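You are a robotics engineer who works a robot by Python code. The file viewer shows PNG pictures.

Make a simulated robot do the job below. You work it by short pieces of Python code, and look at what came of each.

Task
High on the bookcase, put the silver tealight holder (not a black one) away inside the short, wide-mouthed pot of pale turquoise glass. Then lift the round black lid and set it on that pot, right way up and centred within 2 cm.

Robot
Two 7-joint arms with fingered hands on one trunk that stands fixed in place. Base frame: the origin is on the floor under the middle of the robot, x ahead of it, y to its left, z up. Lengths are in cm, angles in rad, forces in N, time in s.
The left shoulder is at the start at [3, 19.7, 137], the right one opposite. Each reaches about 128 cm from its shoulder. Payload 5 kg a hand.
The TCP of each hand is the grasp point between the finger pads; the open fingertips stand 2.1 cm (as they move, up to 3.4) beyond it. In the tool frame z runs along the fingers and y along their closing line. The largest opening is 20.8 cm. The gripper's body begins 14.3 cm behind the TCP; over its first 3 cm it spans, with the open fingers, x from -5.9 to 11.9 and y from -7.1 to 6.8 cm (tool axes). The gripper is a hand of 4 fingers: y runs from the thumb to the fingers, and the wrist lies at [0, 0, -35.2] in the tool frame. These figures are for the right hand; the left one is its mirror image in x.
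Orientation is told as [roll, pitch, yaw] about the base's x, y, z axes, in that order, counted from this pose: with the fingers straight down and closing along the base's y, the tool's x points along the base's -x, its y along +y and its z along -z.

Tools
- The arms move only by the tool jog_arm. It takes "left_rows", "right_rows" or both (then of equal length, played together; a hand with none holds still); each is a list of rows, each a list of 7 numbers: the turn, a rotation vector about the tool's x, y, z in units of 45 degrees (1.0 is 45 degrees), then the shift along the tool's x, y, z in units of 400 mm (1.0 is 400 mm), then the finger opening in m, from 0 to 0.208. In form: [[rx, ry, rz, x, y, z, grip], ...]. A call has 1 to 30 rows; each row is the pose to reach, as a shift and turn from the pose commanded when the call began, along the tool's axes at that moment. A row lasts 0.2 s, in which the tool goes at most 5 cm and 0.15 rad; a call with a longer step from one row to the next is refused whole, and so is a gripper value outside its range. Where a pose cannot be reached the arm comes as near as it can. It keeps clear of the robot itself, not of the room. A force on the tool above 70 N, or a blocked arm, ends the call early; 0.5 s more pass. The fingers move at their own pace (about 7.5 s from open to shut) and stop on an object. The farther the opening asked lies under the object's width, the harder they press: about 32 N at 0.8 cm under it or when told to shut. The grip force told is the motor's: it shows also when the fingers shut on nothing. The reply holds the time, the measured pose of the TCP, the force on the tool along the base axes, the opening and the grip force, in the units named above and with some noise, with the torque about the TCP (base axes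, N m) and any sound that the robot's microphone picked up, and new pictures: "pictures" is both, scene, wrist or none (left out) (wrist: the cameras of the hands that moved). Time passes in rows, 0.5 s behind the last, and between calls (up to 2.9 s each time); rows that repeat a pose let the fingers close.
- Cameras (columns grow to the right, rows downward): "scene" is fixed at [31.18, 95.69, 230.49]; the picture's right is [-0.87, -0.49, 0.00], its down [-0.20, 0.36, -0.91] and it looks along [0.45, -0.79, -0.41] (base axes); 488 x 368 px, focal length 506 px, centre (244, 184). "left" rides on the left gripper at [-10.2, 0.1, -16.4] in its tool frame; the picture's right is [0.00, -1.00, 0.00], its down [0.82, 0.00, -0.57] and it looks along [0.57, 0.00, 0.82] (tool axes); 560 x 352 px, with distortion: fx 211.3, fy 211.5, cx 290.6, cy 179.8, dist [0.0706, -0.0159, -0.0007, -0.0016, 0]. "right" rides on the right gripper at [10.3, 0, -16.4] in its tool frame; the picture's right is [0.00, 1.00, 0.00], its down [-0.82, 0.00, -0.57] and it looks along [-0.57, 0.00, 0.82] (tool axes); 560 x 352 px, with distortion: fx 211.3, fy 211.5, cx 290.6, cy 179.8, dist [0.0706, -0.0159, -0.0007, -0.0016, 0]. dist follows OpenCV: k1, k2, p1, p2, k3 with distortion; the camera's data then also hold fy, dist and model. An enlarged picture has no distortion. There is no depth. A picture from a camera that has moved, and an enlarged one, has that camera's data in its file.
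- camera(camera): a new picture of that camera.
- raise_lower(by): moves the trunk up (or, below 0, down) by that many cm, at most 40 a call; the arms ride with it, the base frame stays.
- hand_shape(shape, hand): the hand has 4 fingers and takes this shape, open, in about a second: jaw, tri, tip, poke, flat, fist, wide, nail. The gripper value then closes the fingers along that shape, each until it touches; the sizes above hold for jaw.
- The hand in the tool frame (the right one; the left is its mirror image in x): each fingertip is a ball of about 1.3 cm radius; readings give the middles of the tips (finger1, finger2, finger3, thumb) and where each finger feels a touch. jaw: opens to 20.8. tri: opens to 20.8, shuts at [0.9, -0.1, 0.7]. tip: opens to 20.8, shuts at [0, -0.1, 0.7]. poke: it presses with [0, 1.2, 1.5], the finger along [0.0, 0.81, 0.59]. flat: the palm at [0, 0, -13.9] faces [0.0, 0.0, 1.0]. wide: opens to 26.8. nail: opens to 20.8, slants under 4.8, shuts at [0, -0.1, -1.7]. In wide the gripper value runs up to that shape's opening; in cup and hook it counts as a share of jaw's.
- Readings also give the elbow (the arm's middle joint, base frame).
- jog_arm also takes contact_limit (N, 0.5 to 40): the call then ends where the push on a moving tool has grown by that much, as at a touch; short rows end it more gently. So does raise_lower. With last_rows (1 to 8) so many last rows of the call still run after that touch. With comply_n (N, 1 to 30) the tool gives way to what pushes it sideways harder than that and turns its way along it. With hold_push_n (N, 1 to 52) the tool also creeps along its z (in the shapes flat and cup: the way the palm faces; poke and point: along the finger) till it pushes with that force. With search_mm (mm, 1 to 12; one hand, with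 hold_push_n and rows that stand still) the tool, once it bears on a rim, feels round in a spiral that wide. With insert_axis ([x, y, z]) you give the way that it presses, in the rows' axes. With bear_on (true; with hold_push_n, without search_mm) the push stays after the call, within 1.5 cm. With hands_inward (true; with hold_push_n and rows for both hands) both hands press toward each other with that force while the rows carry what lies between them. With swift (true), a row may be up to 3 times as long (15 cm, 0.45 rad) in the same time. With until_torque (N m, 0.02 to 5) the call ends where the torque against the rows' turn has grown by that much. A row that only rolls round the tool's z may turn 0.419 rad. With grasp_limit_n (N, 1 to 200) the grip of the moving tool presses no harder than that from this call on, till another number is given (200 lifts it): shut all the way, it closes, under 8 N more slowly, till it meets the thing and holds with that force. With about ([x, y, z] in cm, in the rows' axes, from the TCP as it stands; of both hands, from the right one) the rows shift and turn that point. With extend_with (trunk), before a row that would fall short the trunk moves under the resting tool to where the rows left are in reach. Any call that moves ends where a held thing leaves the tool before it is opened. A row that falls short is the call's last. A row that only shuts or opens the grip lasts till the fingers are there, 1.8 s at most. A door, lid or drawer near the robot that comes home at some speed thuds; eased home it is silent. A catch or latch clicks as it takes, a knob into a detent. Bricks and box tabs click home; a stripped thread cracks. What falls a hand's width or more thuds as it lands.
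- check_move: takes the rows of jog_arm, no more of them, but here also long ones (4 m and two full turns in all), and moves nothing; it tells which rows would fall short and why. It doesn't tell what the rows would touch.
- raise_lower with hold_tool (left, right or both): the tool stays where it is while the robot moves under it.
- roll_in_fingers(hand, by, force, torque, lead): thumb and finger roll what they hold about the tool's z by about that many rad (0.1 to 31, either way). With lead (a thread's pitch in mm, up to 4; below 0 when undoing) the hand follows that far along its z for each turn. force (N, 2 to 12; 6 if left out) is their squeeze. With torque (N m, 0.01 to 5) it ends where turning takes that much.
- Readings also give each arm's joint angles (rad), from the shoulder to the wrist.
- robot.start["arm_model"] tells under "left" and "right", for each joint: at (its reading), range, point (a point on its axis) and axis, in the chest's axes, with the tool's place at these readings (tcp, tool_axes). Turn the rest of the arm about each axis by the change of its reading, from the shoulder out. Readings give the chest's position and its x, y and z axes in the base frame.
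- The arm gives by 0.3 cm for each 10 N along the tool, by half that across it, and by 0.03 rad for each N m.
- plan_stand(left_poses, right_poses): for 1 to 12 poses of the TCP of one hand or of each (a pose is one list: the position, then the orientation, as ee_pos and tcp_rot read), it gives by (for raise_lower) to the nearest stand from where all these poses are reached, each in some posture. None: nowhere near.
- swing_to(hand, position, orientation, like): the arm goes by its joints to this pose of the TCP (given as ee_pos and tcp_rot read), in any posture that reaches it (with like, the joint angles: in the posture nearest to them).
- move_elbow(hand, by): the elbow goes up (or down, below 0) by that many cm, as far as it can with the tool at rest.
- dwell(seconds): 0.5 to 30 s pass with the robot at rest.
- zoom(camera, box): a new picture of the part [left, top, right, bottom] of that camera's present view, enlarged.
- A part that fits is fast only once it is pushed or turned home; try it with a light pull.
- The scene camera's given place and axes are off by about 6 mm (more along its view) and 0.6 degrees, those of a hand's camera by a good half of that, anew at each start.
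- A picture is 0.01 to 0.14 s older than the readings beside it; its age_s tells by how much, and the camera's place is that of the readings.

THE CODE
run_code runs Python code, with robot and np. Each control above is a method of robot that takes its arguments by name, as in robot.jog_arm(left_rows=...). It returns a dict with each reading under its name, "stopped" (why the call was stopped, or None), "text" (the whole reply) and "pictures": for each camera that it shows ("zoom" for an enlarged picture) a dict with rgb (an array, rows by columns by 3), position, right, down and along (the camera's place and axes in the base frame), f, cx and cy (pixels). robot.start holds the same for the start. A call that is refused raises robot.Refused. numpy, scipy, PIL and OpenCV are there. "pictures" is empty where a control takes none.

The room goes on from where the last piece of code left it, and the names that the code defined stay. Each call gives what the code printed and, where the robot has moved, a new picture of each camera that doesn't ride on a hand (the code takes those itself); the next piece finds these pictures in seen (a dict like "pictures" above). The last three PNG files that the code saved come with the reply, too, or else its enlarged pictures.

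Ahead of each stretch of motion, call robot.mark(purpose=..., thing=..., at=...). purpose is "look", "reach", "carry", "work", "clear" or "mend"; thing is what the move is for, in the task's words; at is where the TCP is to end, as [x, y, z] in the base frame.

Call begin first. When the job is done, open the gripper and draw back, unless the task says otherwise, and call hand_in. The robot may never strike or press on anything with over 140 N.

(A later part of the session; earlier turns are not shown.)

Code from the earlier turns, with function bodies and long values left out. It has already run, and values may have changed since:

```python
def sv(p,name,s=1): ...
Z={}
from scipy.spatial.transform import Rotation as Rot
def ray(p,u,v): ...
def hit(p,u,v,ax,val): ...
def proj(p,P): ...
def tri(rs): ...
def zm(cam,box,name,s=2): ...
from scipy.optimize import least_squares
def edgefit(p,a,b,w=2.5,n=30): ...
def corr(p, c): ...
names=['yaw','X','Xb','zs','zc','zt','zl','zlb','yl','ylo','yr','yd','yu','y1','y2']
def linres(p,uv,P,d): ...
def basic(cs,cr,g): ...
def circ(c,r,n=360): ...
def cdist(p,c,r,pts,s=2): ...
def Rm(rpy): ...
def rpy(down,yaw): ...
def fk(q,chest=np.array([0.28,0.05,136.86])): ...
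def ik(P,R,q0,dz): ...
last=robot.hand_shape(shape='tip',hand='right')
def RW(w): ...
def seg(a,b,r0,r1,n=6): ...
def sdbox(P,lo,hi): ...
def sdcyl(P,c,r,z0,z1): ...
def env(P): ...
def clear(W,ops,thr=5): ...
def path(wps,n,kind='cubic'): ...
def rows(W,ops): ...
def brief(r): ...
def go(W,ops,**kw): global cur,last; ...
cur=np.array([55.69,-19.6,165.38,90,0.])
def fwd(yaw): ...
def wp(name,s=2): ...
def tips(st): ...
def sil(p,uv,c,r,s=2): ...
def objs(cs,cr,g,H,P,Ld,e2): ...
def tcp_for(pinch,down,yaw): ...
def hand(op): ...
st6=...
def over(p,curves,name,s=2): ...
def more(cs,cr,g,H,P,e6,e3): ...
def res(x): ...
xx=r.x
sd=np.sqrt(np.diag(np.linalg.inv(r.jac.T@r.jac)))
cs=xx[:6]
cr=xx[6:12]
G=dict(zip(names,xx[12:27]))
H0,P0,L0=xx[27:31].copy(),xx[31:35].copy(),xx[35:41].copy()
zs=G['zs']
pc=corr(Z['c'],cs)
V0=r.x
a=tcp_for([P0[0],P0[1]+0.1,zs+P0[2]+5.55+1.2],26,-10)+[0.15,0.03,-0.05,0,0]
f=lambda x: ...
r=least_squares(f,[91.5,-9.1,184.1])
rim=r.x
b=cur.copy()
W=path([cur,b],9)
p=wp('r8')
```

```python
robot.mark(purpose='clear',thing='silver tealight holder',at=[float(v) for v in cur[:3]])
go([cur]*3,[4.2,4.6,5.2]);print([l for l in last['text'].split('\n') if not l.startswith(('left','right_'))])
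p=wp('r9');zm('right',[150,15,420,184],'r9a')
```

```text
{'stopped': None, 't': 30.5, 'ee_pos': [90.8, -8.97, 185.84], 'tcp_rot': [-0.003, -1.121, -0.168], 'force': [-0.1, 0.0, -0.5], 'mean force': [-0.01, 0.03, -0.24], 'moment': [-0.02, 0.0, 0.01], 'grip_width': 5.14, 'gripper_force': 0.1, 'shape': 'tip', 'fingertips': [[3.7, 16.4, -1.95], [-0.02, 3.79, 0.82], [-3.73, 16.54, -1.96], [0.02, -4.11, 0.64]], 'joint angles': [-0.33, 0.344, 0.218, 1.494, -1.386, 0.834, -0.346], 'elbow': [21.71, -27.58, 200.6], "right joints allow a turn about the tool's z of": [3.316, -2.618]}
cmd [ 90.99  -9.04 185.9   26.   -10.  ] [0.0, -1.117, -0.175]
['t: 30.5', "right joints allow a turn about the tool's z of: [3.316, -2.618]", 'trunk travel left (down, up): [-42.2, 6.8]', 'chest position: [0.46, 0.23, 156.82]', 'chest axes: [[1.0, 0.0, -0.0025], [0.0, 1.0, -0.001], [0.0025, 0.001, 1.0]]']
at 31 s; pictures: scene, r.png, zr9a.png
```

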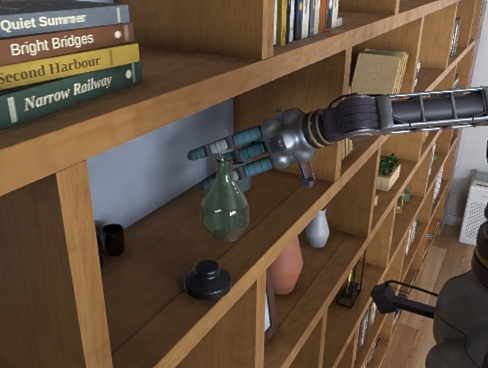

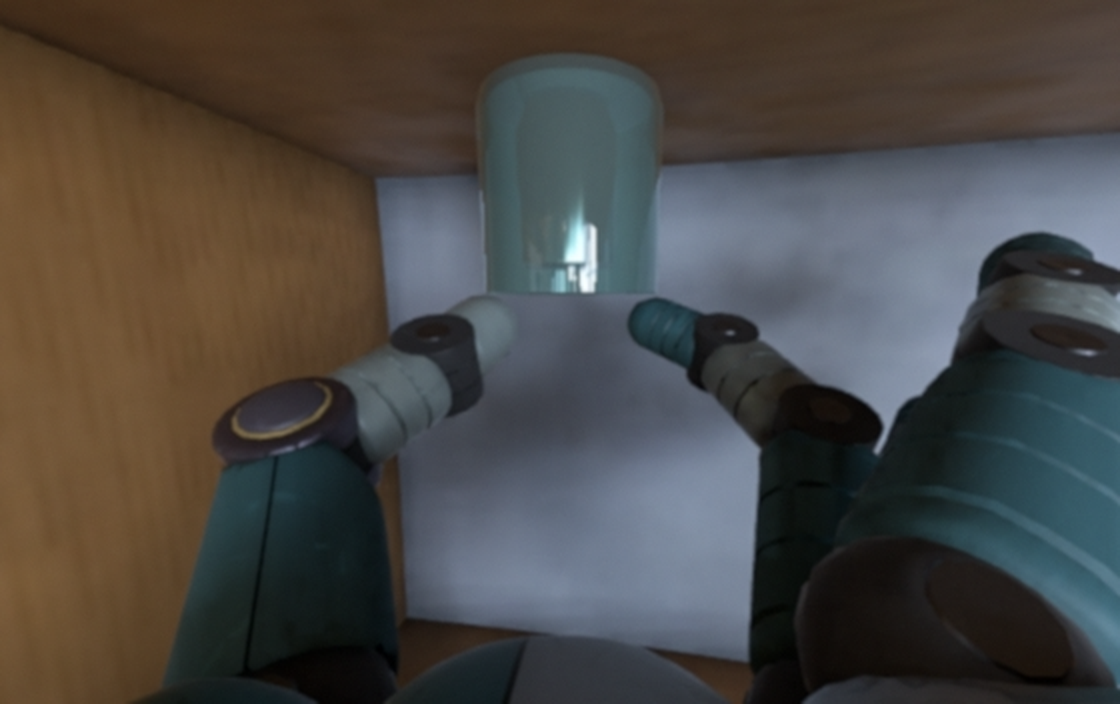

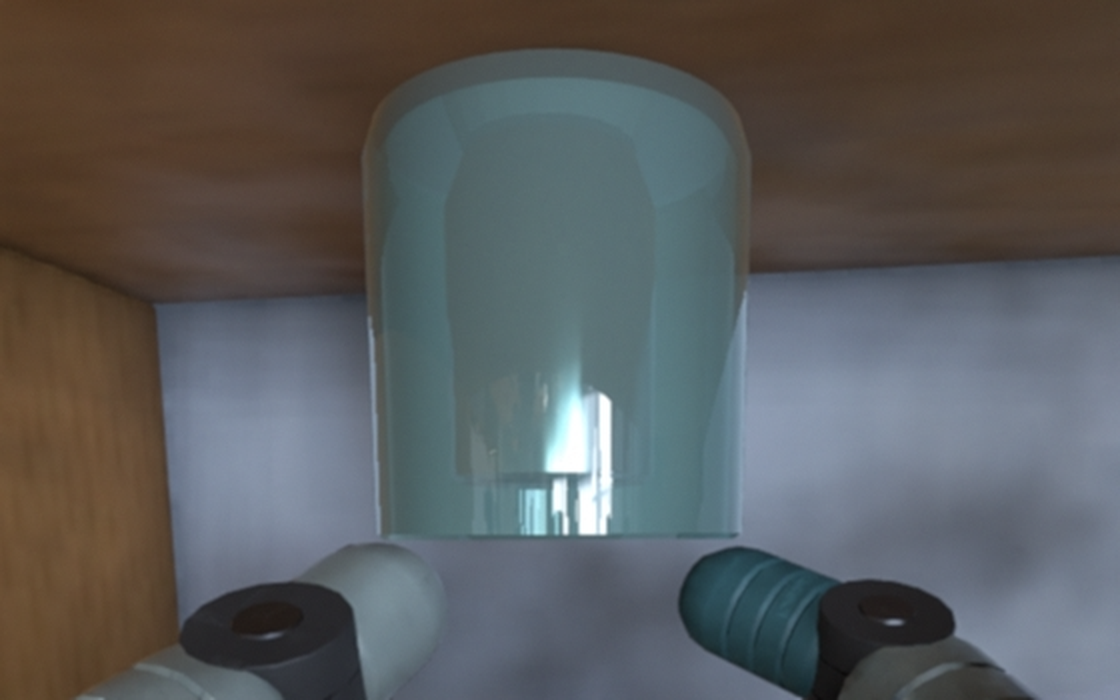

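```python
HELD=None;H0=np.array([P0[0],P0[1],6.4,2.16])
gl=tcp_for([L0[0],L0[1],zs+4.05],26,30)
pre=gl.copy();pre[:3]+=-6.5*fwd(30)+[0,0,3]
W=path([cur,[88,-10.7,188.8,26,-7],[78,-11.5,190,26,6],[68,3,188.5,26,21],pre],24);ops=np.minimum(7.0,5.2+0.3*np.arange(24))
m=clear(W,ops,6);print(m,clear([gl],7,6))
c=robot.check_move(right_rows=rows(W,ops))['text'];print(c)
if c.startswith('every') and min(v[0] for k,v in m.items() if k[1] not in('holder','pot','lid'))>2.8 and min([9]+[v[0] for k,v in m.items() if k[1]=='lid'])>1.5:
    robot.mark(purpose='reach',thing='round black lid',at=[float(v) for v in gl[:3]])
    go(W,ops)
    p=wp('r10');zm('right',[200,75,380,190],'r10a');zm('scene',[165,235,305,345],'s10');st10=dict(last)
```

```text
{('finger', 'pot'): (0.5, 0), ('finger', 'holder'): (2.4, 0), ('thumb', 'pot'): (0.4, 0), ('thumb', 'holder'): (2.6, 0), ('spare', 'shelf'): (5.2, 0), ('spare', 'back'): (5.4, 0), ('spare', 'vase'): (3.3, 4), ('cam', 'shelf'): (5.9, 0), ('spare', 'pot'): (5.9, 2), ('thumb', 'rwall'): (3.3, 6), ('thumb', 'vase'): (4.2, 18), ('finger', 'lid'): (4.6, 23), ('thumb', 'shelf'): (5.6, 23), ('thumb', 'lid'): (4.6, 23)} {('finger', 'shelf'): (2.7, 0), ('finger', 'lid'): (0.4, 0), ('thumb', 'shelf'): (2.6, 0), ('thumb', 'vase'): (4.0, 0), ('thumb', 'lid'): (0.3, 0), ('spare', 'shelf'): (2.3, 0), ('spare', 'low'): (4.6, 0)}
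every row is in reach
right fingertips at the last pose, as now bent (base frame): [[56.7, 40.3, 181.0], [66.5, 31.4, 183.2], [59.4, 41.9, 187.7], [70.3, 24.5, 183.2]]
{'stopped': None, 't': 35.7, 'ee_pos': [67.92, 27.78, 183.54], 'tcp_rot': [-0.007, -1.116, 0.527], 'force': [0.1, -0.7, -0.2], 'moment': [0.01, 0.0, 0.01], 'grip_width': 6.91, 'gripper_force': 0.1, 'shape': 'tip', 'fingertips': [[3.75, 16.39, -2.07], [0.01, 4.75, 0.89], [-3.7, 16.38, -2.0], [-0.07, -5.03, 0.63]], 'joint angles': [-0.492, 0.278, 0.457, 1.787, -1.306, 0.585, -0.426], 'elbow': [16.76, -26.03, 202.48], "right joints allow a turn about the tool's z of": [3.491, -2.618]}
cmd [ 67.92  27.71 183.45  26.    30.  ] [0.0, -1.117, 0.524]
at 36 s; pictures: scene, r.png, zr10a.png, zs10.png
```

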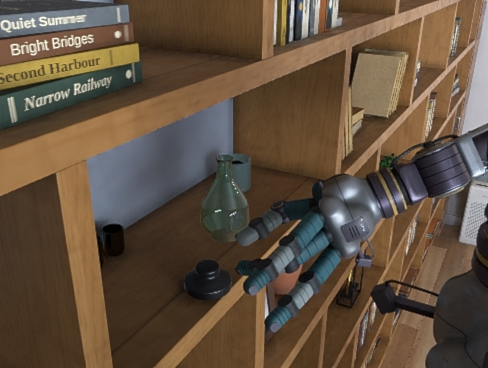

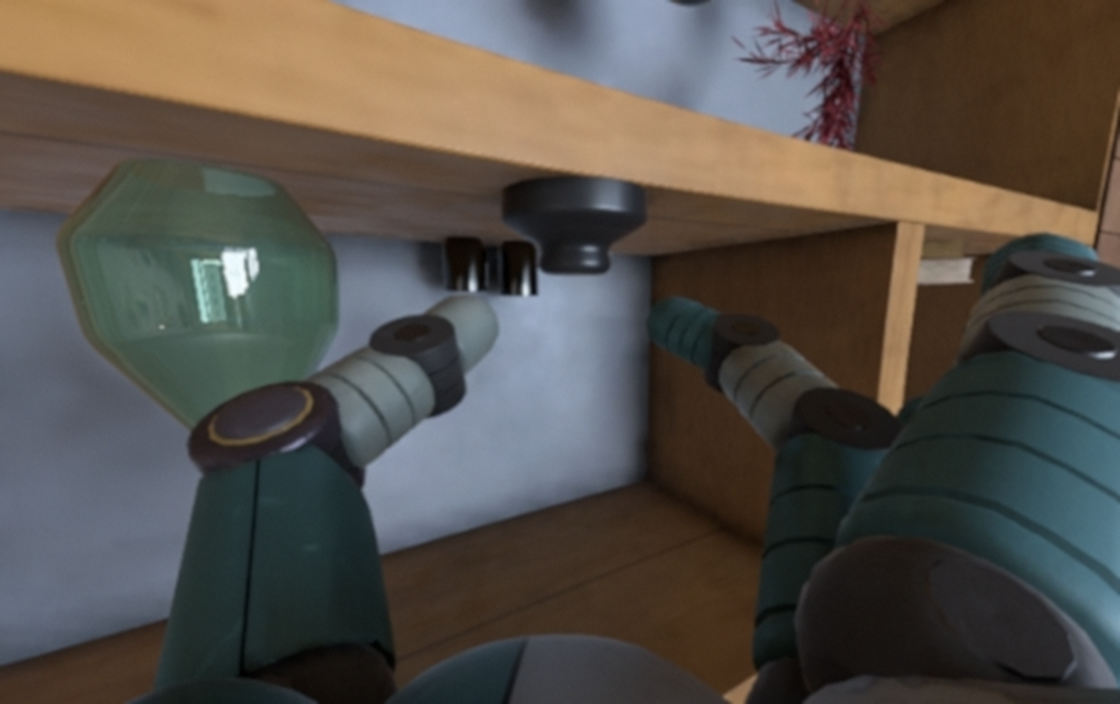

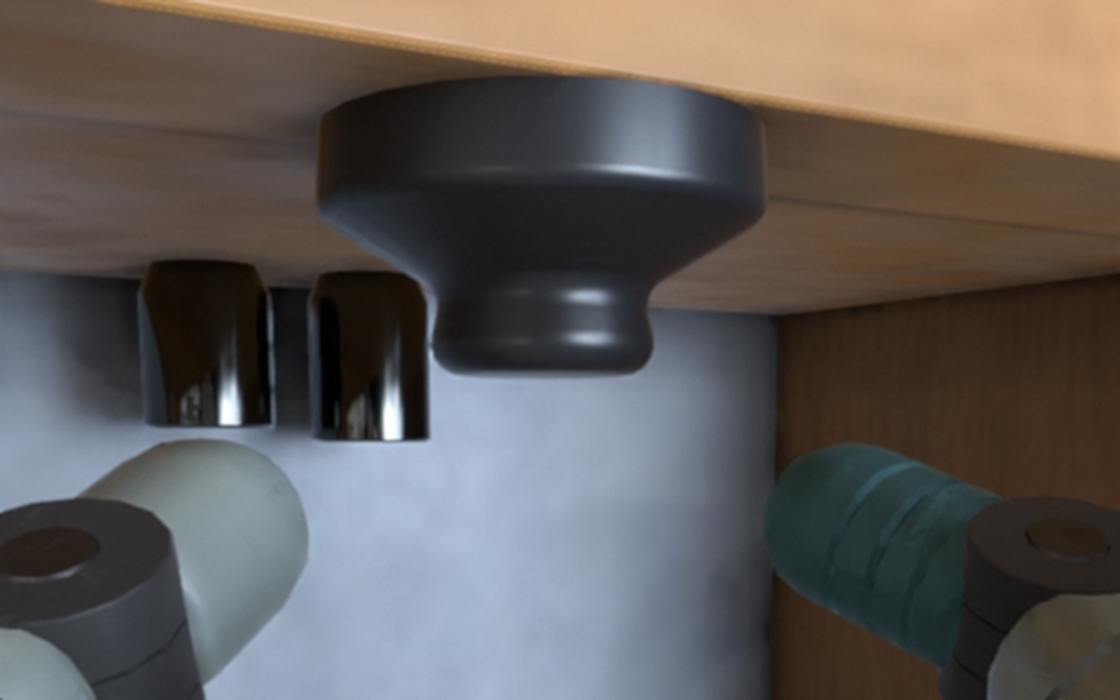

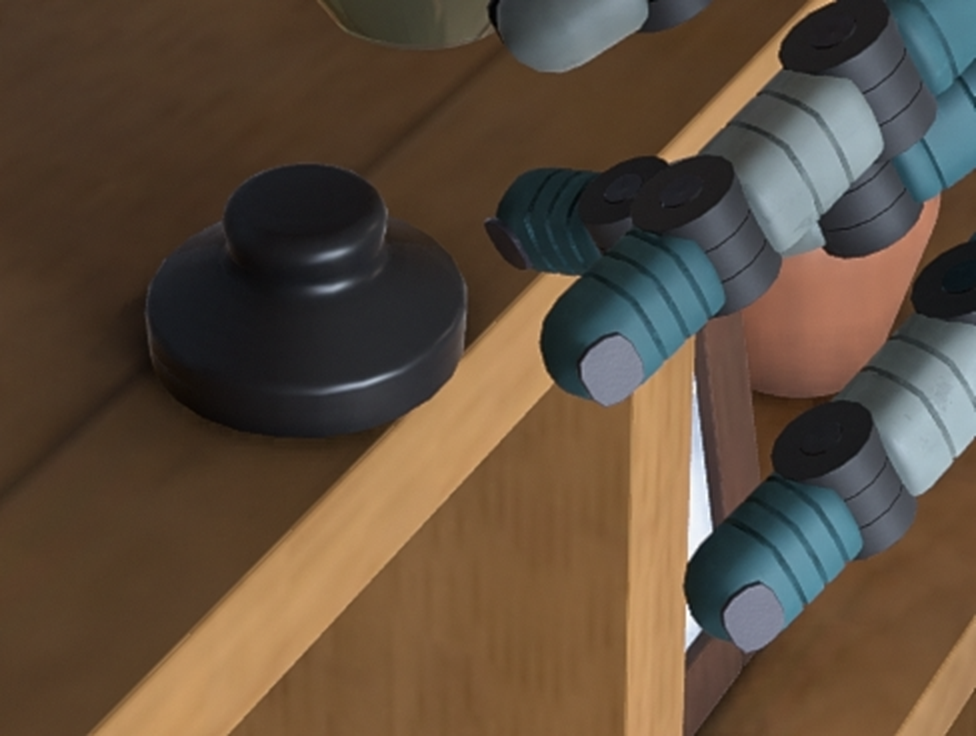

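```python
p=corr(Z['r10a'],cr)
K,e=tri([ray(p,543/2,374/2),ray(corr(Z['s10'],cs),305.5/2,207/2)]);print('knob top',K,e,L0[:2])
o,d=ray(p,543/2,338/2);t=((L0[:2]-o[:2])@d[:2])/(d[:2]@d[:2]);pin=o+t*d;print(pin,pin[2]-zs)
assert np.linalg.norm(pin-[*L0[:2],zs+4])<0.6
gl=tcp_for(pin,26,30)+[0.08,-0.0,-0.03,0,0]
W=path([cur,cur+(gl-cur)*[.55,.55,.45,0,0],gl],7);print(clear(W,7,4))
go(W,np.linspace(7,6.4,7))
zm('right',[200,75,380,190],'r11a');zm('scene',[165,235,275,318],'s11');st11=dict(last)
```

```text
knob top [ 73.94  31.45 180.62] [np.float64(0.015461230527783988), np.float64(0.015461230527753589)] [74.12 31.24]
[ 73.99  31.47 179.93] 3.839524102684436
{('finger', 'lid'): (0.2, 6), ('thumb', 'lid'): (-0.0, 6), ('thumb', 'shelf'): (2.4, 6), ('finger', 'shelf'): (2.5, 6), ('spare', 'shelf'): (2.3, 6)}
{'stopped': None, 't': 37.6, 'ee_pos': [73.27, 31.17, 180.22], 'tcp_rot': [-0.007, -1.116, 0.527], 'force': [0.0, -0.5, -0.7], 'moment': [0.04, -0.02, -0.01], 'grip_width': 6.39, 'gripper_force': 0.1, 'shape': 'tip', 'fingertips': [[3.66, 16.32, -1.78], [-0.02, 4.52, 0.91], [-3.7, 16.38, -2.0], [-0.01, -4.87, 0.66]], 'joint angles': [-0.51, 0.414, 0.412, 1.695, -1.41, 0.557, -0.37], 'elbow': [22.08, -22.1, 200.95], "right joints allow a turn about the tool's z of": [4.887, -2.618]}
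cmd [ 73.5   31.2  180.21  26.    30.  ] [0.0, -1.117, 0.524]
at 38 s; pictures: scene, zr11a.png, zs11.png
```

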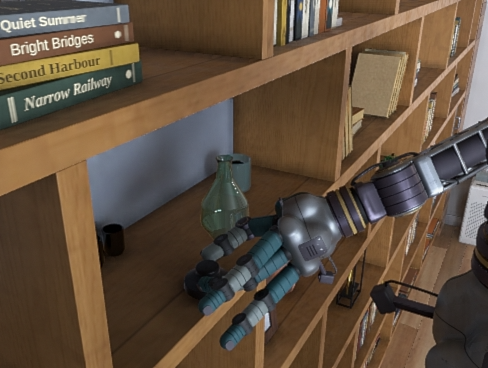

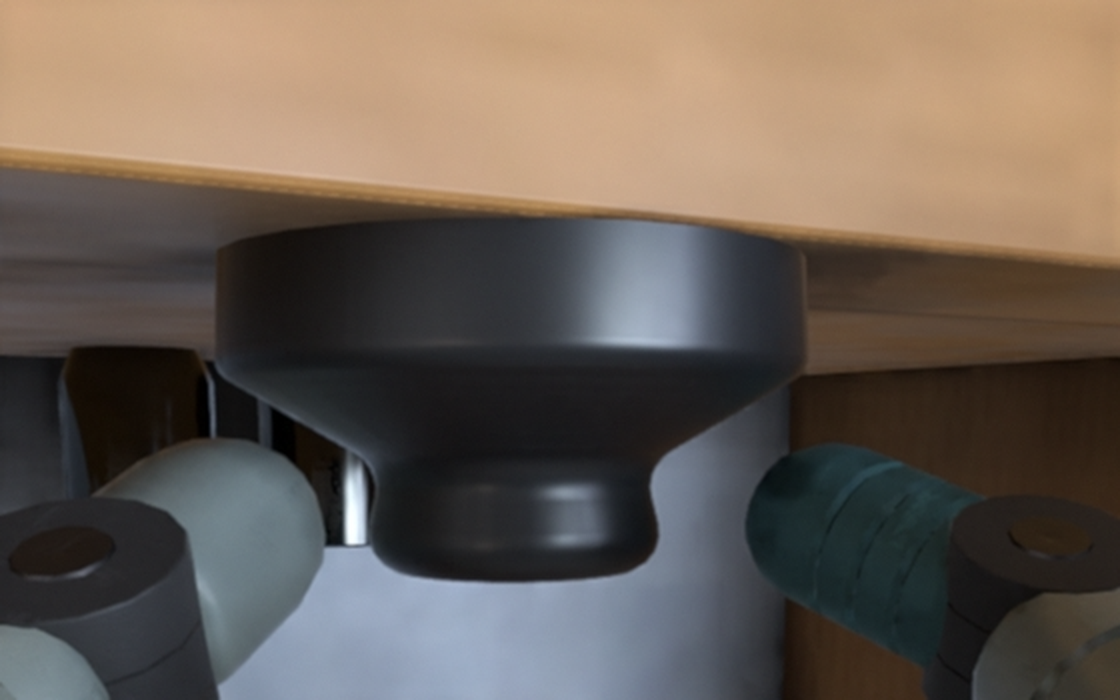

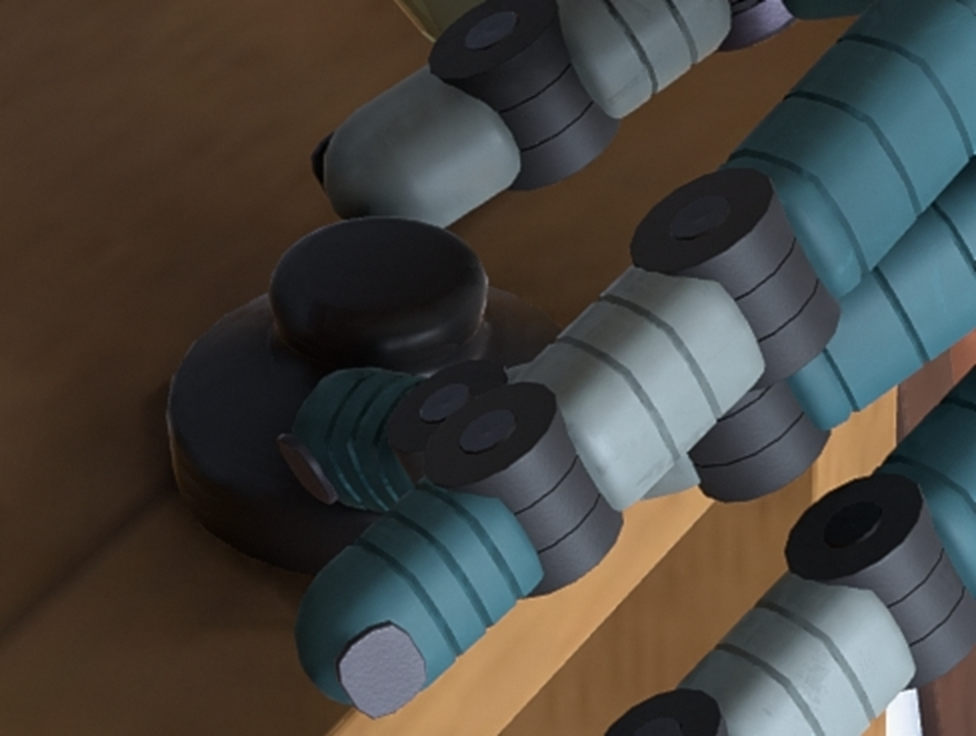

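```python
b=cur.copy();b[:3]+=RW(cur)@[0,-0.27,0]
go([b]*3,3.4,grasp_limit_n=15)
zm('right',[200,75,380,190],'r12a');st12=dict(last)
```

```text
{'stopped': None, 't': 38.6, 'ee_pos': [73.47, 31.02, 180.28], 'tcp_rot': [-0.007, -1.116, 0.527], 'force': [-0.2, 0.3, 0.2], 'mean force': [0.19, 0.27, 0.29], 'moment': [0.0, -0.01, -0.02], 'grip_width': 3.84, 'gripper_force': 14.6, 'shape': 'tip', 'fingertips': [[3.7, 15.77, -1.35], [0.01, 3.09, 0.78], [-3.65, 16.36, -1.81], [-0.04, -3.46, 0.62]], 'touch': [None, [0.18, 1.98, 0.68], None, [-0.04, -2.15, 0.8]], 'joint angles': [-0.506, 0.412, 0.412, 1.696, -1.41, 0.552, -0.37], 'elbow': [22.3, -22.39, 201.06], "right joints allow a turn about the tool's z of": [4.887, -2.618]}
cmd [ 73.63  30.97 180.21  26.    30.  ] [0.0, -1.117, 0.524]
at 39 s; pictures: scene, zr12a.png
```

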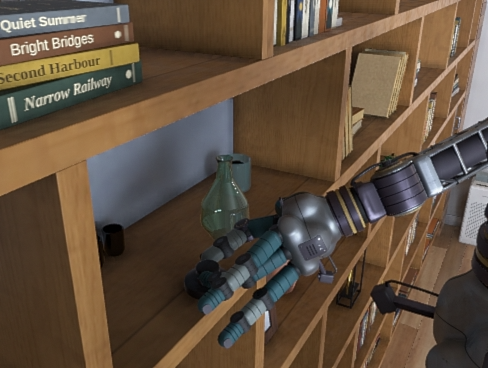

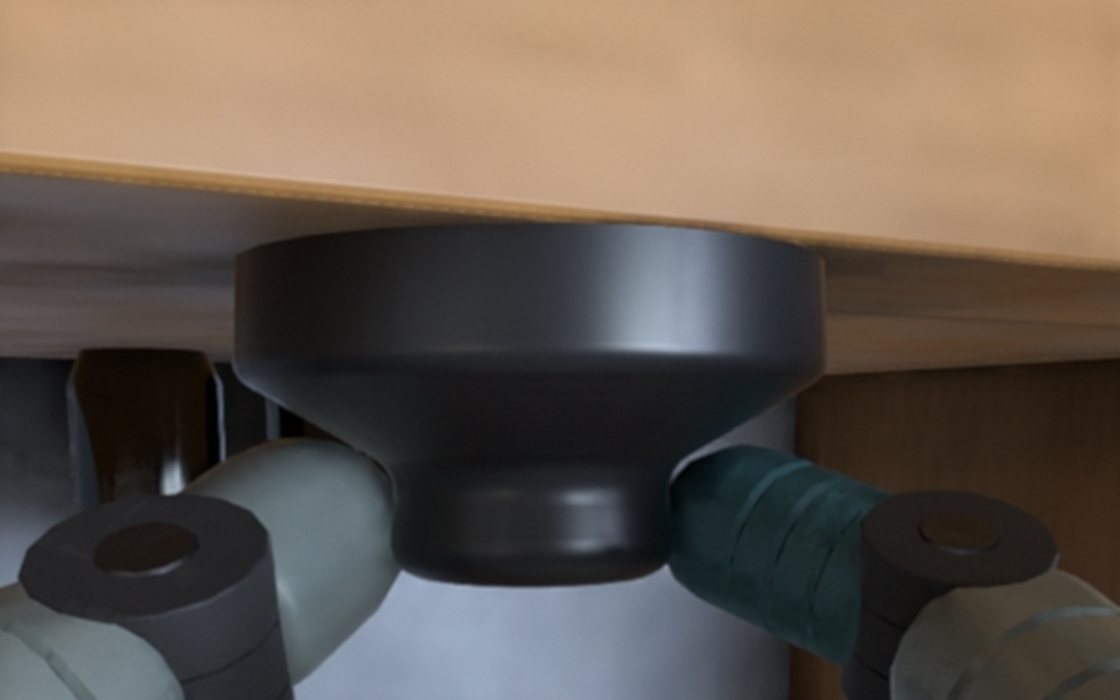

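```python
zgrasp=cur[2]
robot.mark(purpose='carry',thing='round black lid',at=[91.0,-9.0,188.2])
W=path([cur,cur+[-0.8,-1.2,5,0,0]],6)
go(W,3.4)
zm('right',[200,75,380,190],'r13a');zm('scene',[160,205,280,305],'s13');st13=dict(last)
HELD='lid';Lsave=L0.copy();L0[:2]=[200,200]
a=np.array([91.0,-9.04,zgrasp+8+1.5,26,-10])
W=path([cur,[67.6,20,189.6,26,25],[67.3,7,190.3,26,18],[77,-10,190.3,26,5],[84,-11,190.1,26,-3],a],30);print(clear(W,4,6));print(np.linalg.norm(np.diff(W[:,:3],axis=0),axis=1))
print(robot.check_move(right_rows=rows(W,3.4))['text'])
```

```text
{'stopped': None, 't': 40.3, 'ee_pos': [72.51, 29.82, 185.13], 'tcp_rot': [-0.005, -1.117, 0.529], 'force': [0.7, 0.6, -0.8], 'moment': [-0.01, -0.02, 0.02], 'grip_width': 3.86, 'gripper_force': 14.9, 'shape': 'tip', 'fingertips': [[3.72, 14.35, -0.17], [0.03, 2.83, 0.75], [-3.74, 12.54, 0.59], [-0.07, -3.43, 0.48]], 'touch': [None, [0.15, 1.94, 0.71], None, [0.17, -2.21, 0.71]], 'joint angles': [-0.483, 0.375, 0.461, 1.635, -1.258, 0.602, -0.539], 'elbow': [20.63, -23.74, 201.49], "right joints allow a turn about the tool's z of": [3.665, -2.443]}
cmd [ 72.83  29.77 185.21  26.    30.  ] [0.0, -1.117, 0.524]
{('thumb', 'vase'): (4.9, 0), ('spare', 'shelf'): (5.9, 0), ('held', 'shelf'): (5.0, 0), ('held', 'vase'): (4.0, 9), ('thumb', 'rwall'): (4.6, 22), ('spare', 'vase'): (2.5, 23), ('held', 'pot'): (1.3, 28), ('held', 'holder'): (3.0, 26), ('finger', 'pot'): (4.0, 29), ('thumb', 'pot'): (3.9, 29), ('finger', 'holder'): (5.7, 29), ('thumb', 'holder'): (5.6, 29), ('wrist', 'ceil'): (5.5, 29), ('spare', 'back'): (5.0, 29), ('held', 'back'): (5.8, 29)}
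[0.88 1.34 1.74 2.05 2.25 2.34 2.36 2.37 2.41 2.47 2.54 2.61 2.65 2.65 2.62 2.55 2.46 2.35 2.26 2.19 2.19 2.22 2.19 2.06 1.85 1.56 1.2  0.78 0.34]
every row is in reach
right fingertips at the last pose, as now bent (base frame): [[91.6, 5.3, 186.5], [92.1, -6.3, 189.4], [95.2, 2.9, 192.8], [90.7, -12.5, 189.5]]
at 40 s; pictures: scene, zr13a.png, zs13.png
```

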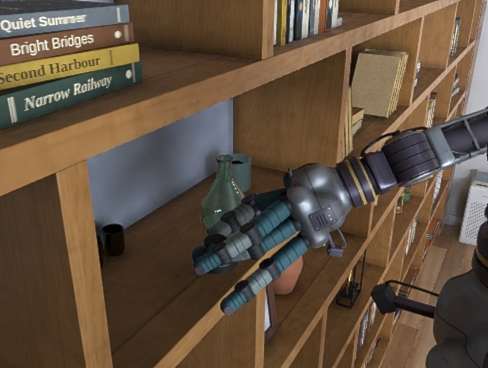

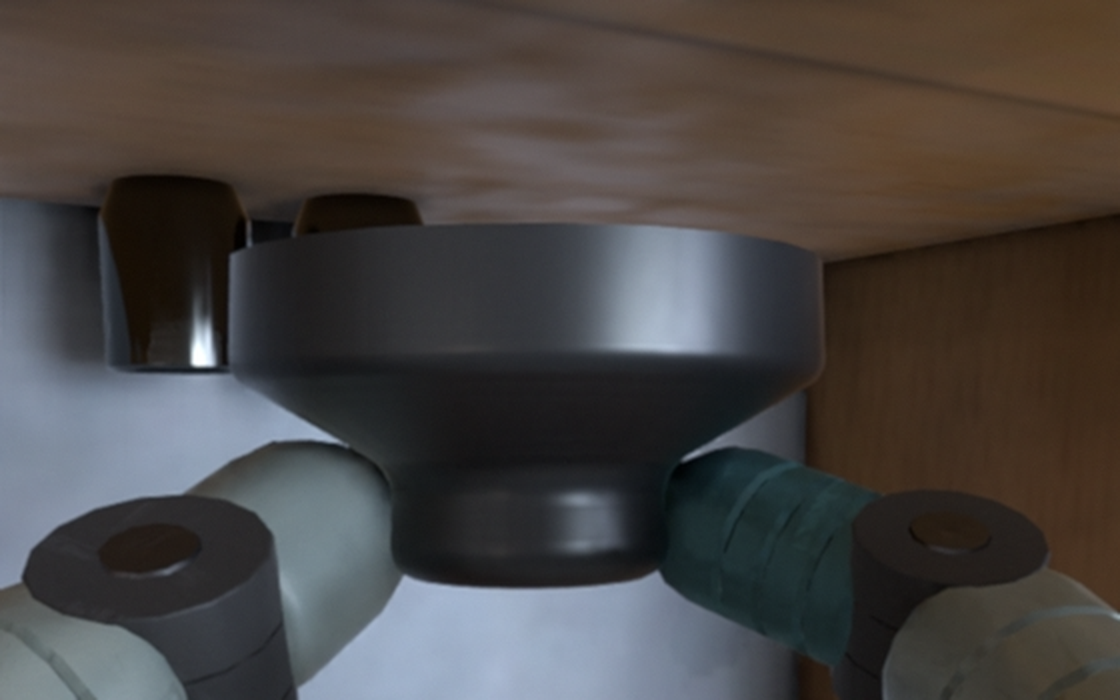

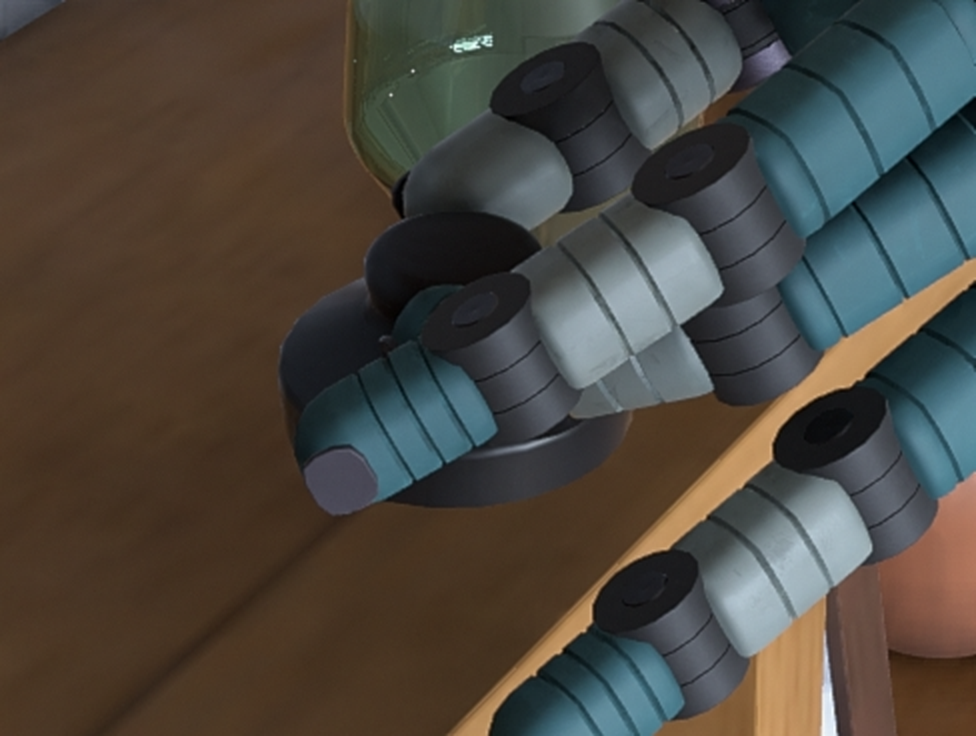

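```python
go(W,3.4)
p=wp('r14');zm('right',[200,75,380,190],'r14a');zm('scene',[195,115,315,205],'s14');st14=dict(last)
```

```text
{'stopped': None, 't': 46.5, 'ee_pos': [90.76, -9.06, 189.54], 'tcp_rot': [-0.007, -1.11, -0.172], 'force': [0.0, 0.3, -1.0], 'moment': [-0.02, -0.04, 0.0], 'grip_width': 3.86, 'gripper_force': 15.4, 'shape': 'tip', 'fingertips': [[3.72, 14.35, -0.17], [0.03, 2.83, 0.75], [-3.65, 12.37, 0.57], [-0.07, -3.43, 0.48]], 'touch': [None, [0.05, 1.88, 0.73], None, [0.19, -2.27, 0.67]], 'joint angles': [-0.335, 0.356, 0.248, 1.395, -1.319, 0.901, -0.45], 'elbow': [21.94, -27.06, 200.24], "right joints allow a turn about the tool's z of": [3.491, -2.443]}
cmd [ 91.    -9.04 189.71  26.   -10.  ] [0.0, -1.117, -0.175]
at 47 s; pictures: scene, r.png, zr14a.png, zs14.png
```

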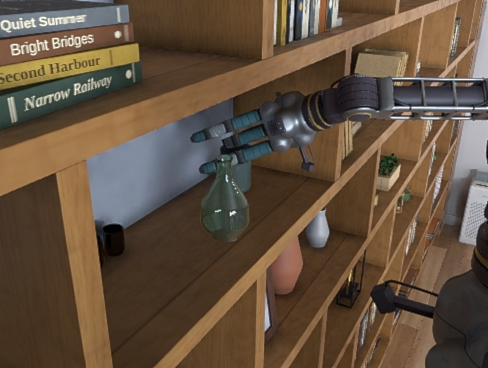

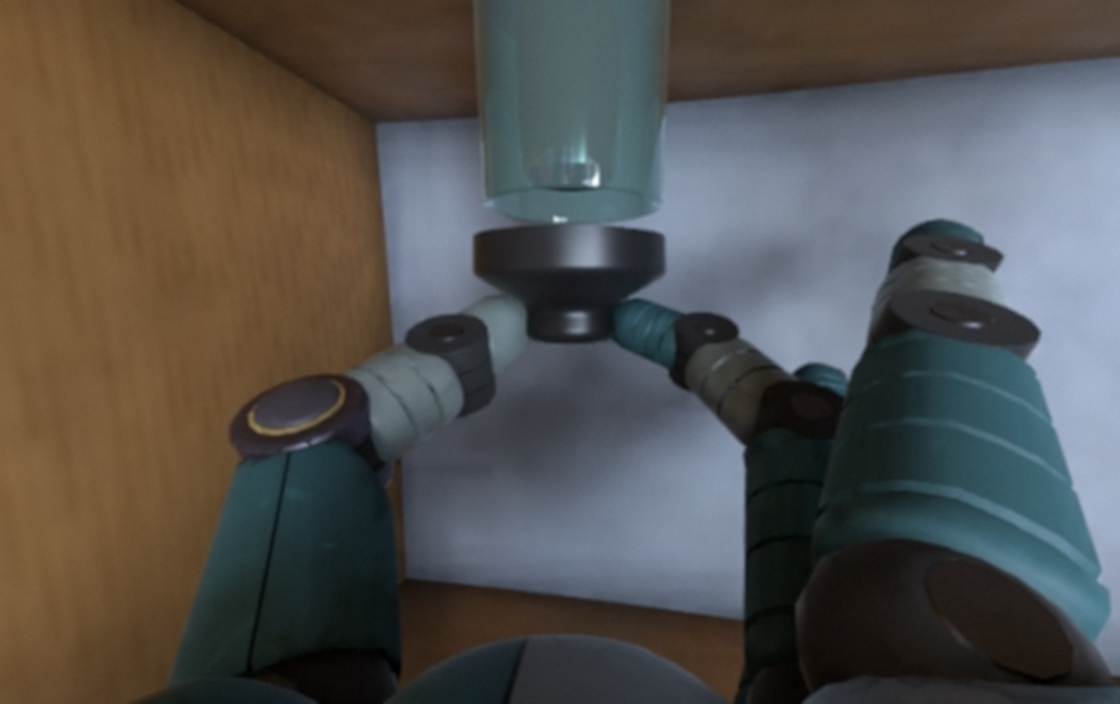

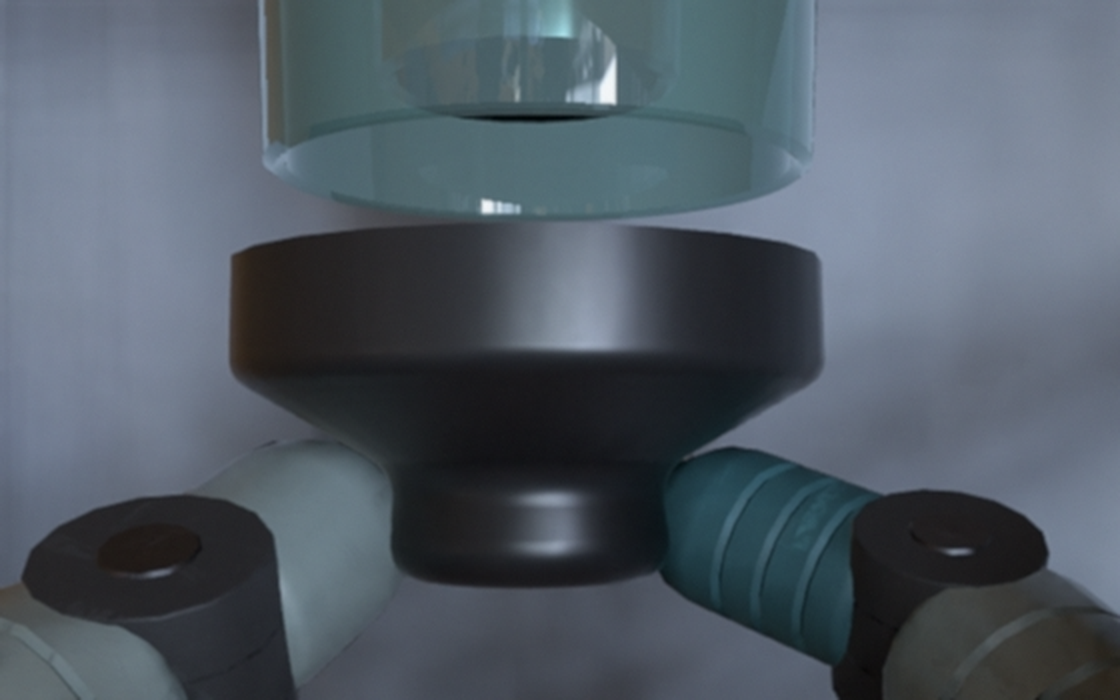

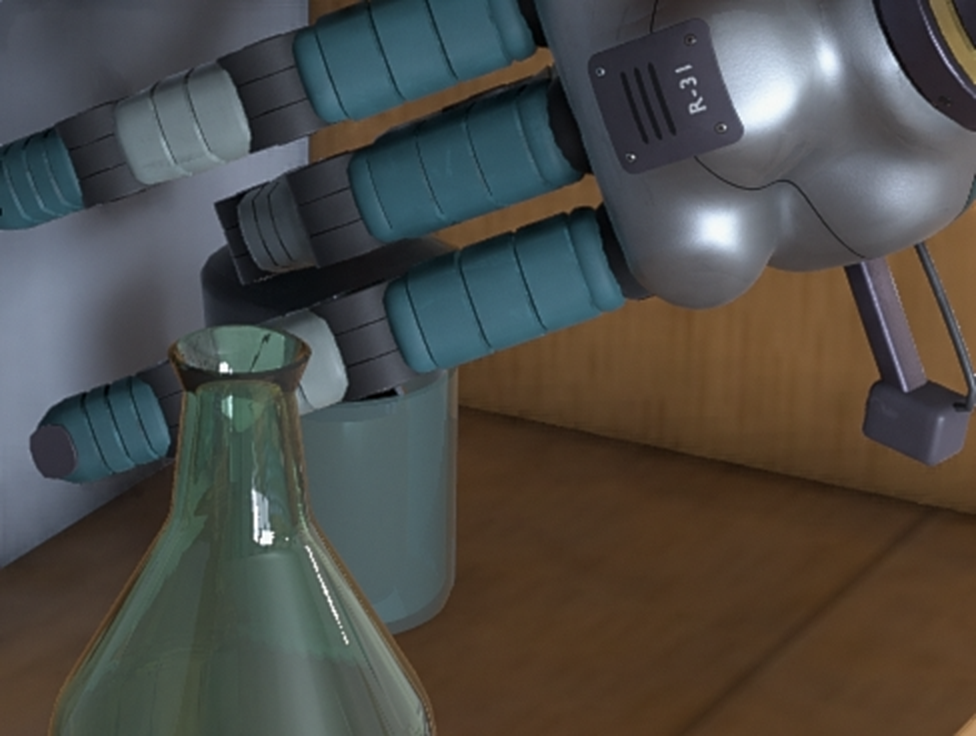

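```python
c0=cur.copy()
W=[c0+[0.25*k,0.14*k,-d,0,0] for k,d in[(.4,.25),(.8,.55),(1,.85),(1,1.1),(1,1.25),(1,1.38),(1,1.48),(1,1.56)]]
go(W,3.4,contact_limit=3);print([l for l in last['text'].split('\n') if not l.startswith(('left','right_'))])
zm('right',[200,75,380,190],'r15a');zm('scene',[195,115,315,205],'s15');st15=dict(last)
```

```text
{'stopped': None, 't': 48.4, 'ee_pos': [91.12, -8.83, 188.15], 'tcp_rot': [-0.001, -1.117, -0.171], 'force': [-0.4, 0.0, -0.4], 'moment': [0.03, 0.05, -0.04], 'grip_width': 3.86, 'gripper_force': 15.3, 'shape': 'tip', 'fingertips': [[3.72, 14.35, -0.17], [0.03, 2.83, 0.75], [-3.65, 12.37, 0.57], [-0.07, -3.43, 0.48]], 'touch': [None, [0.12, 1.87, 0.7], None, [0.15, -2.18, 0.68]], 'joint angles': [-0.33, 0.354, 0.237, 1.431, -1.347, 0.866, -0.408], 'elbow': [22.11, -27.22, 200.36], "right joints allow a turn about the tool's z of": [3.316, -2.618]}
cmd [ 91.25  -8.9  188.15  26.   -10.  ] [0.0, -1.117, -0.175]
['t: 48.4', "right joints allow a turn about the tool's z of: [3.316, -2.618]", 'trunk travel left (down, up): [-42.2, 6.8]', 'chest position: [0.4, 0.15, 156.94]', 'chest axes: [[1.0, 0.0, -0.0026], [0.0, 1.0, -0.001], [0.0026, 0.001, 1.0]]']
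at 48 s; pictures: scene, zr15a.png, zs15.png
```

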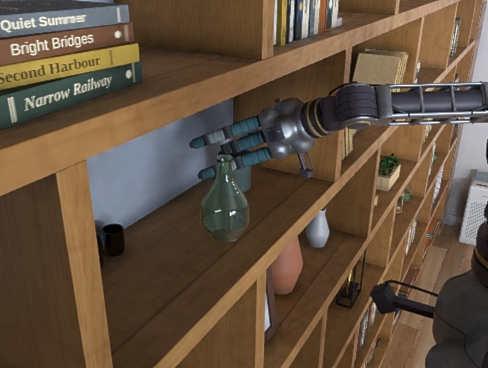

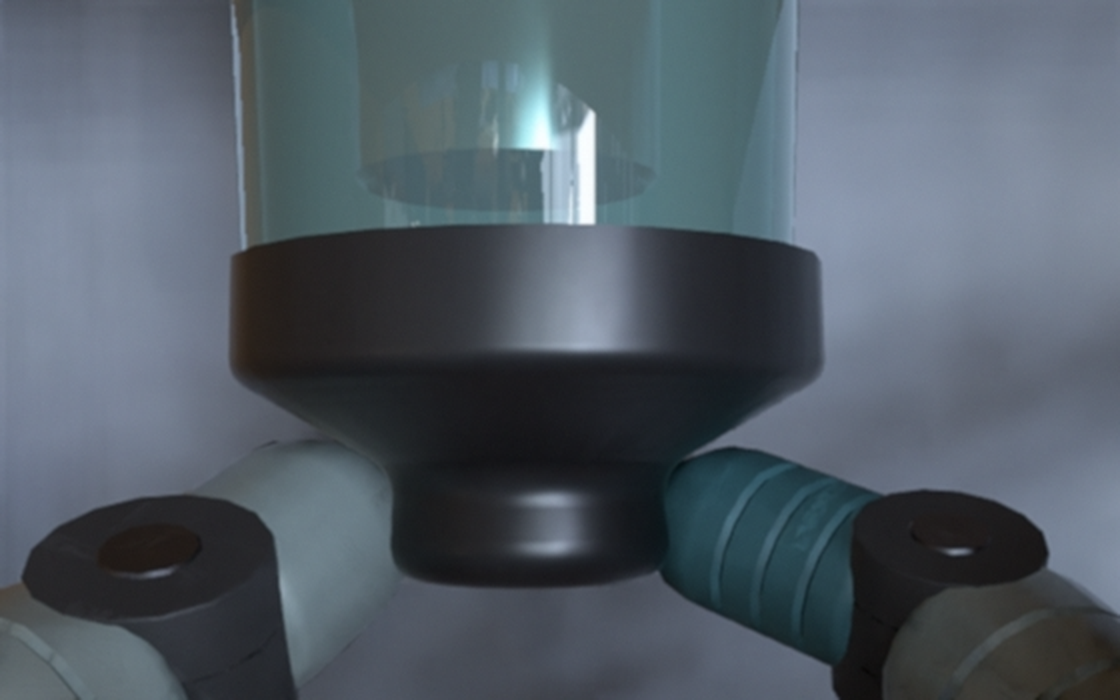

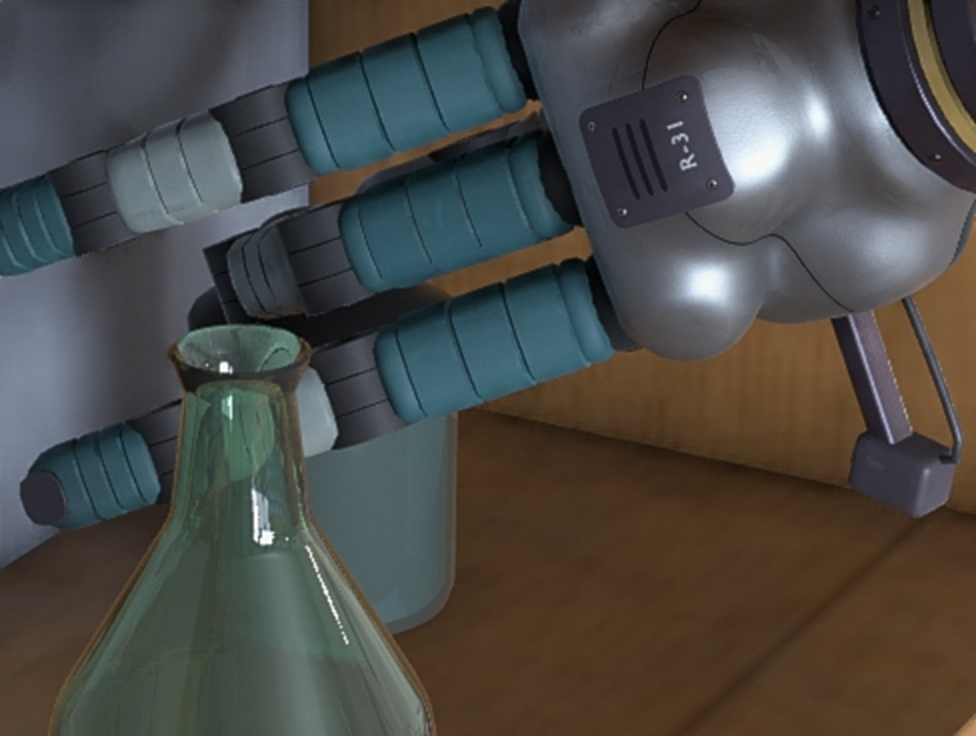

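```python
c0=cur.copy()
W=[c0+[0,-0.08,-0.07*k,0,0] for k in range(1,13)]
go(W,3.4,contact_limit=3);print([l for l in last['text'].split('\n') if not l.startswith(('left','right_'))])
zm('right',[200,75,380,190],'r16a');st16=dict(last)
```

```text
{'stopped': "stopped in row 4 (right hand): the force on the tool changed by as much as was asked; the commanded pose now lies on the row's line, as far along as the tool got", 't': 49.7, 'ee_pos': [90.95, -9.0, 188.18], 'tcp_rot': [-0.001, -1.117, -0.171], 'force': [0.3, -0.1, 0.7], 'moment': [-0.04, 0.01, 0.02], 'grip_width': 3.86, 'gripper_force': 15.7, 'shape': 'tip', 'fingertips': [[3.72, 14.35, -0.17], [0.03, 2.83, 0.75], [-3.65, 12.37, 0.57], [-0.07, -3.43, 0.48]], 'touch': [None, [0.19, 1.93, 0.71], None, [0.16, -2.16, 0.67]], 'joint angles': [-0.33, 0.353, 0.237, 1.433, -1.346, 0.866, -0.41], 'elbow': [21.91, -27.47, 200.4], "right joints allow a turn about the tool's z of": [3.491, -2.618]}
cmd [ 91.25  -8.98 187.31  26.   -10.  ] [0.0, -1.117, -0.175]
['t: 49.7', "right joints allow a turn about the tool's z of: [3.491, -2.618]", 'trunk travel left (down, up): [-42.2, 6.8]', 'chest position: [0.39, 0.15, 156.94]', 'chest axes: [[1.0, 0.0, -0.0025], [0.0, 1.0, -0.001], [0.0025, 0.001, 1.0]]', "stopped in row 4 (right hand): the force on the tool changed by as much as was asked; the commanded pose now lies on the row's line, as far along as the tool got"]
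at 50 s; pictures: scene, zr16a.png
```

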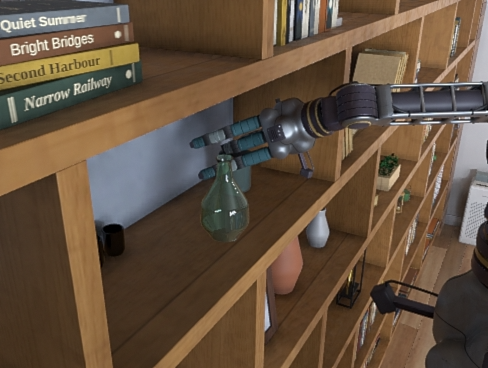

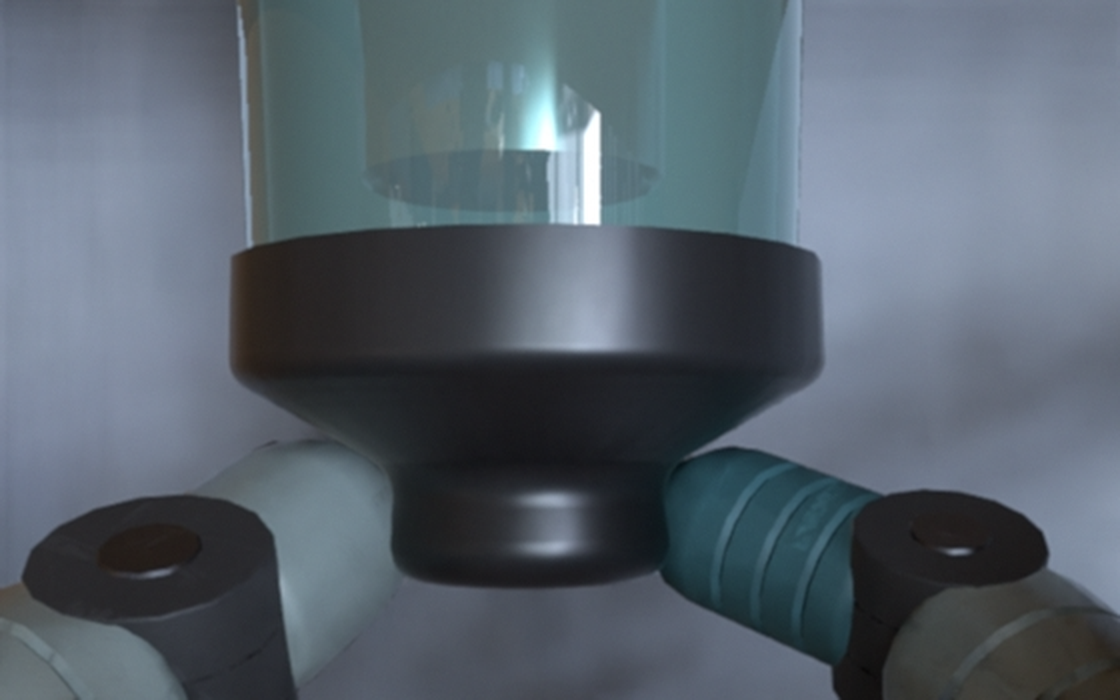

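```python
cur=np.array([91.15,-8.98,188.12,26,-10.])
HELD=None
_env=env
def env(P):
    e=_env(P);z=G['zs']+8
    e['lid']=np.min([sdcyl(P,P0[:2],4.35,z,z+1.7),sdcyl(P,P0[:2],3.5,z,z+2.3),sdcyl(P,P0[:2],2.2,z,z+4.6)],0);return e
end=np.array([63,-12,191,26,-2.])
W=path([cur,[88.3,-9.5,190.3,26,-9],[83.5,-11.8,191,26,-5],[75,-12.2,191,26,-2],end],17,'pchip');m=clear(W,7,6);print(m)
c=robot.check_move(right_rows=rows(W,7))['text'];print(c)
robot.mark(purpose='clear',thing='round black lid',at=[float(v) for v in end[:3]])
go([cur]*2,[5,7])
if c.startswith('every') and last['right_grip_width']>6.5 and min(v[0] for k,v in m.items() if k[1] not in('holder','pot','lid'))>2.5 and min(v[0] for k,v in m.items() if k[1]=='lid')>0.3:
    go(W,7)
    p=wp('r17');u,v=proj(p,[*P0[:2],zs+6])[0];zm('right',[int(u-64),int(v-40),int(u+64),int(v+40)],'r17a');zm('scene',[195,130,285,198],'s17')
```

```text
{('finger', 'pot'): (2.8, 0), ('finger', 'holder'): (4.9, 0), ('finger', 'lid'): (0.9, 0), ('thumb', 'pot'): (2.8, 0), ('thumb', 'holder'): (4.9, 0), ('thumb', 'lid'): (0.9, 0), ('spare', 'back'): (5.2, 0), ('spare', 'vase'): (3.2, 3), ('palm', 'ceil'): (5.6, 4), ('thumb', 'rwall'): (3.7, 8)}
every row is in reach
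right fingertips at the last pose, as now bent (base frame): [[61.6, 2.3, 187.8], [63.8, -9.1, 190.7], [65.5, 0.4, 194.1], [63.3, -15.5, 190.8]]
{'stopped': None, 't': 51.8, 'ee_pos': [90.98, -8.99, 188.14], 'tcp_rot': [0.001, -1.117, -0.173], 'force': [1.0, 0.5, -0.3], 'mean force': [0.08, 0.15, 0.27], 'moment': [0.0, -0.02, -0.05], 'grip_width': 7.0, 'gripper_force': 0.1, 'shape': 'tip', 'fingertips': [[3.66, 15.85, -1.45], [-0.05, 4.78, 0.78], [-3.62, 16.03, -1.61], [-0.04, -5.0, 0.55]], 'joint angles': [-0.33, 0.353, 0.237, 1.433, -1.347, 0.864, -0.408], 'elbow': [21.91, -27.47, 200.4], "right joints allow a turn about the tool's z of": [3.491, -2.618]}
cmd [ 91.15  -8.98 188.12  26.   -10.  ] [0.0, -1.117, -0.175]
{'stopped': None, 't': 56.2, 'ee_pos': [62.93, -11.94, 191.14], 'tcp_rot': [0.0, -1.117, -0.039], 'force': [0.3, 0.2, -0.3], 'moment': [-0.01, 0.01, -0.01], 'grip_width': 6.96, 'gripper_force': 0.0, 'shape': 'tip', 'fingertips': [[3.69, 16.4, -1.98], [-0.05, 4.78, 0.78], [-3.67, 16.42, -2.03], [-0.04, -5.0, 0.55]], 'joint angles': [-0.326, -0.241, 0.328, 1.979, -1.094, 0.826, -0.522], 'elbow': [-4.45, -36.86, 201.09], "right joints allow a turn about the tool's z of": [4.712, -2.443]}
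cmd [ 63. -12. 191.  26.  -2.] [0.0, -1.117, -0.035]
at 56 s; pictures: scene, r.png, zr17a.png, zs17.png
```

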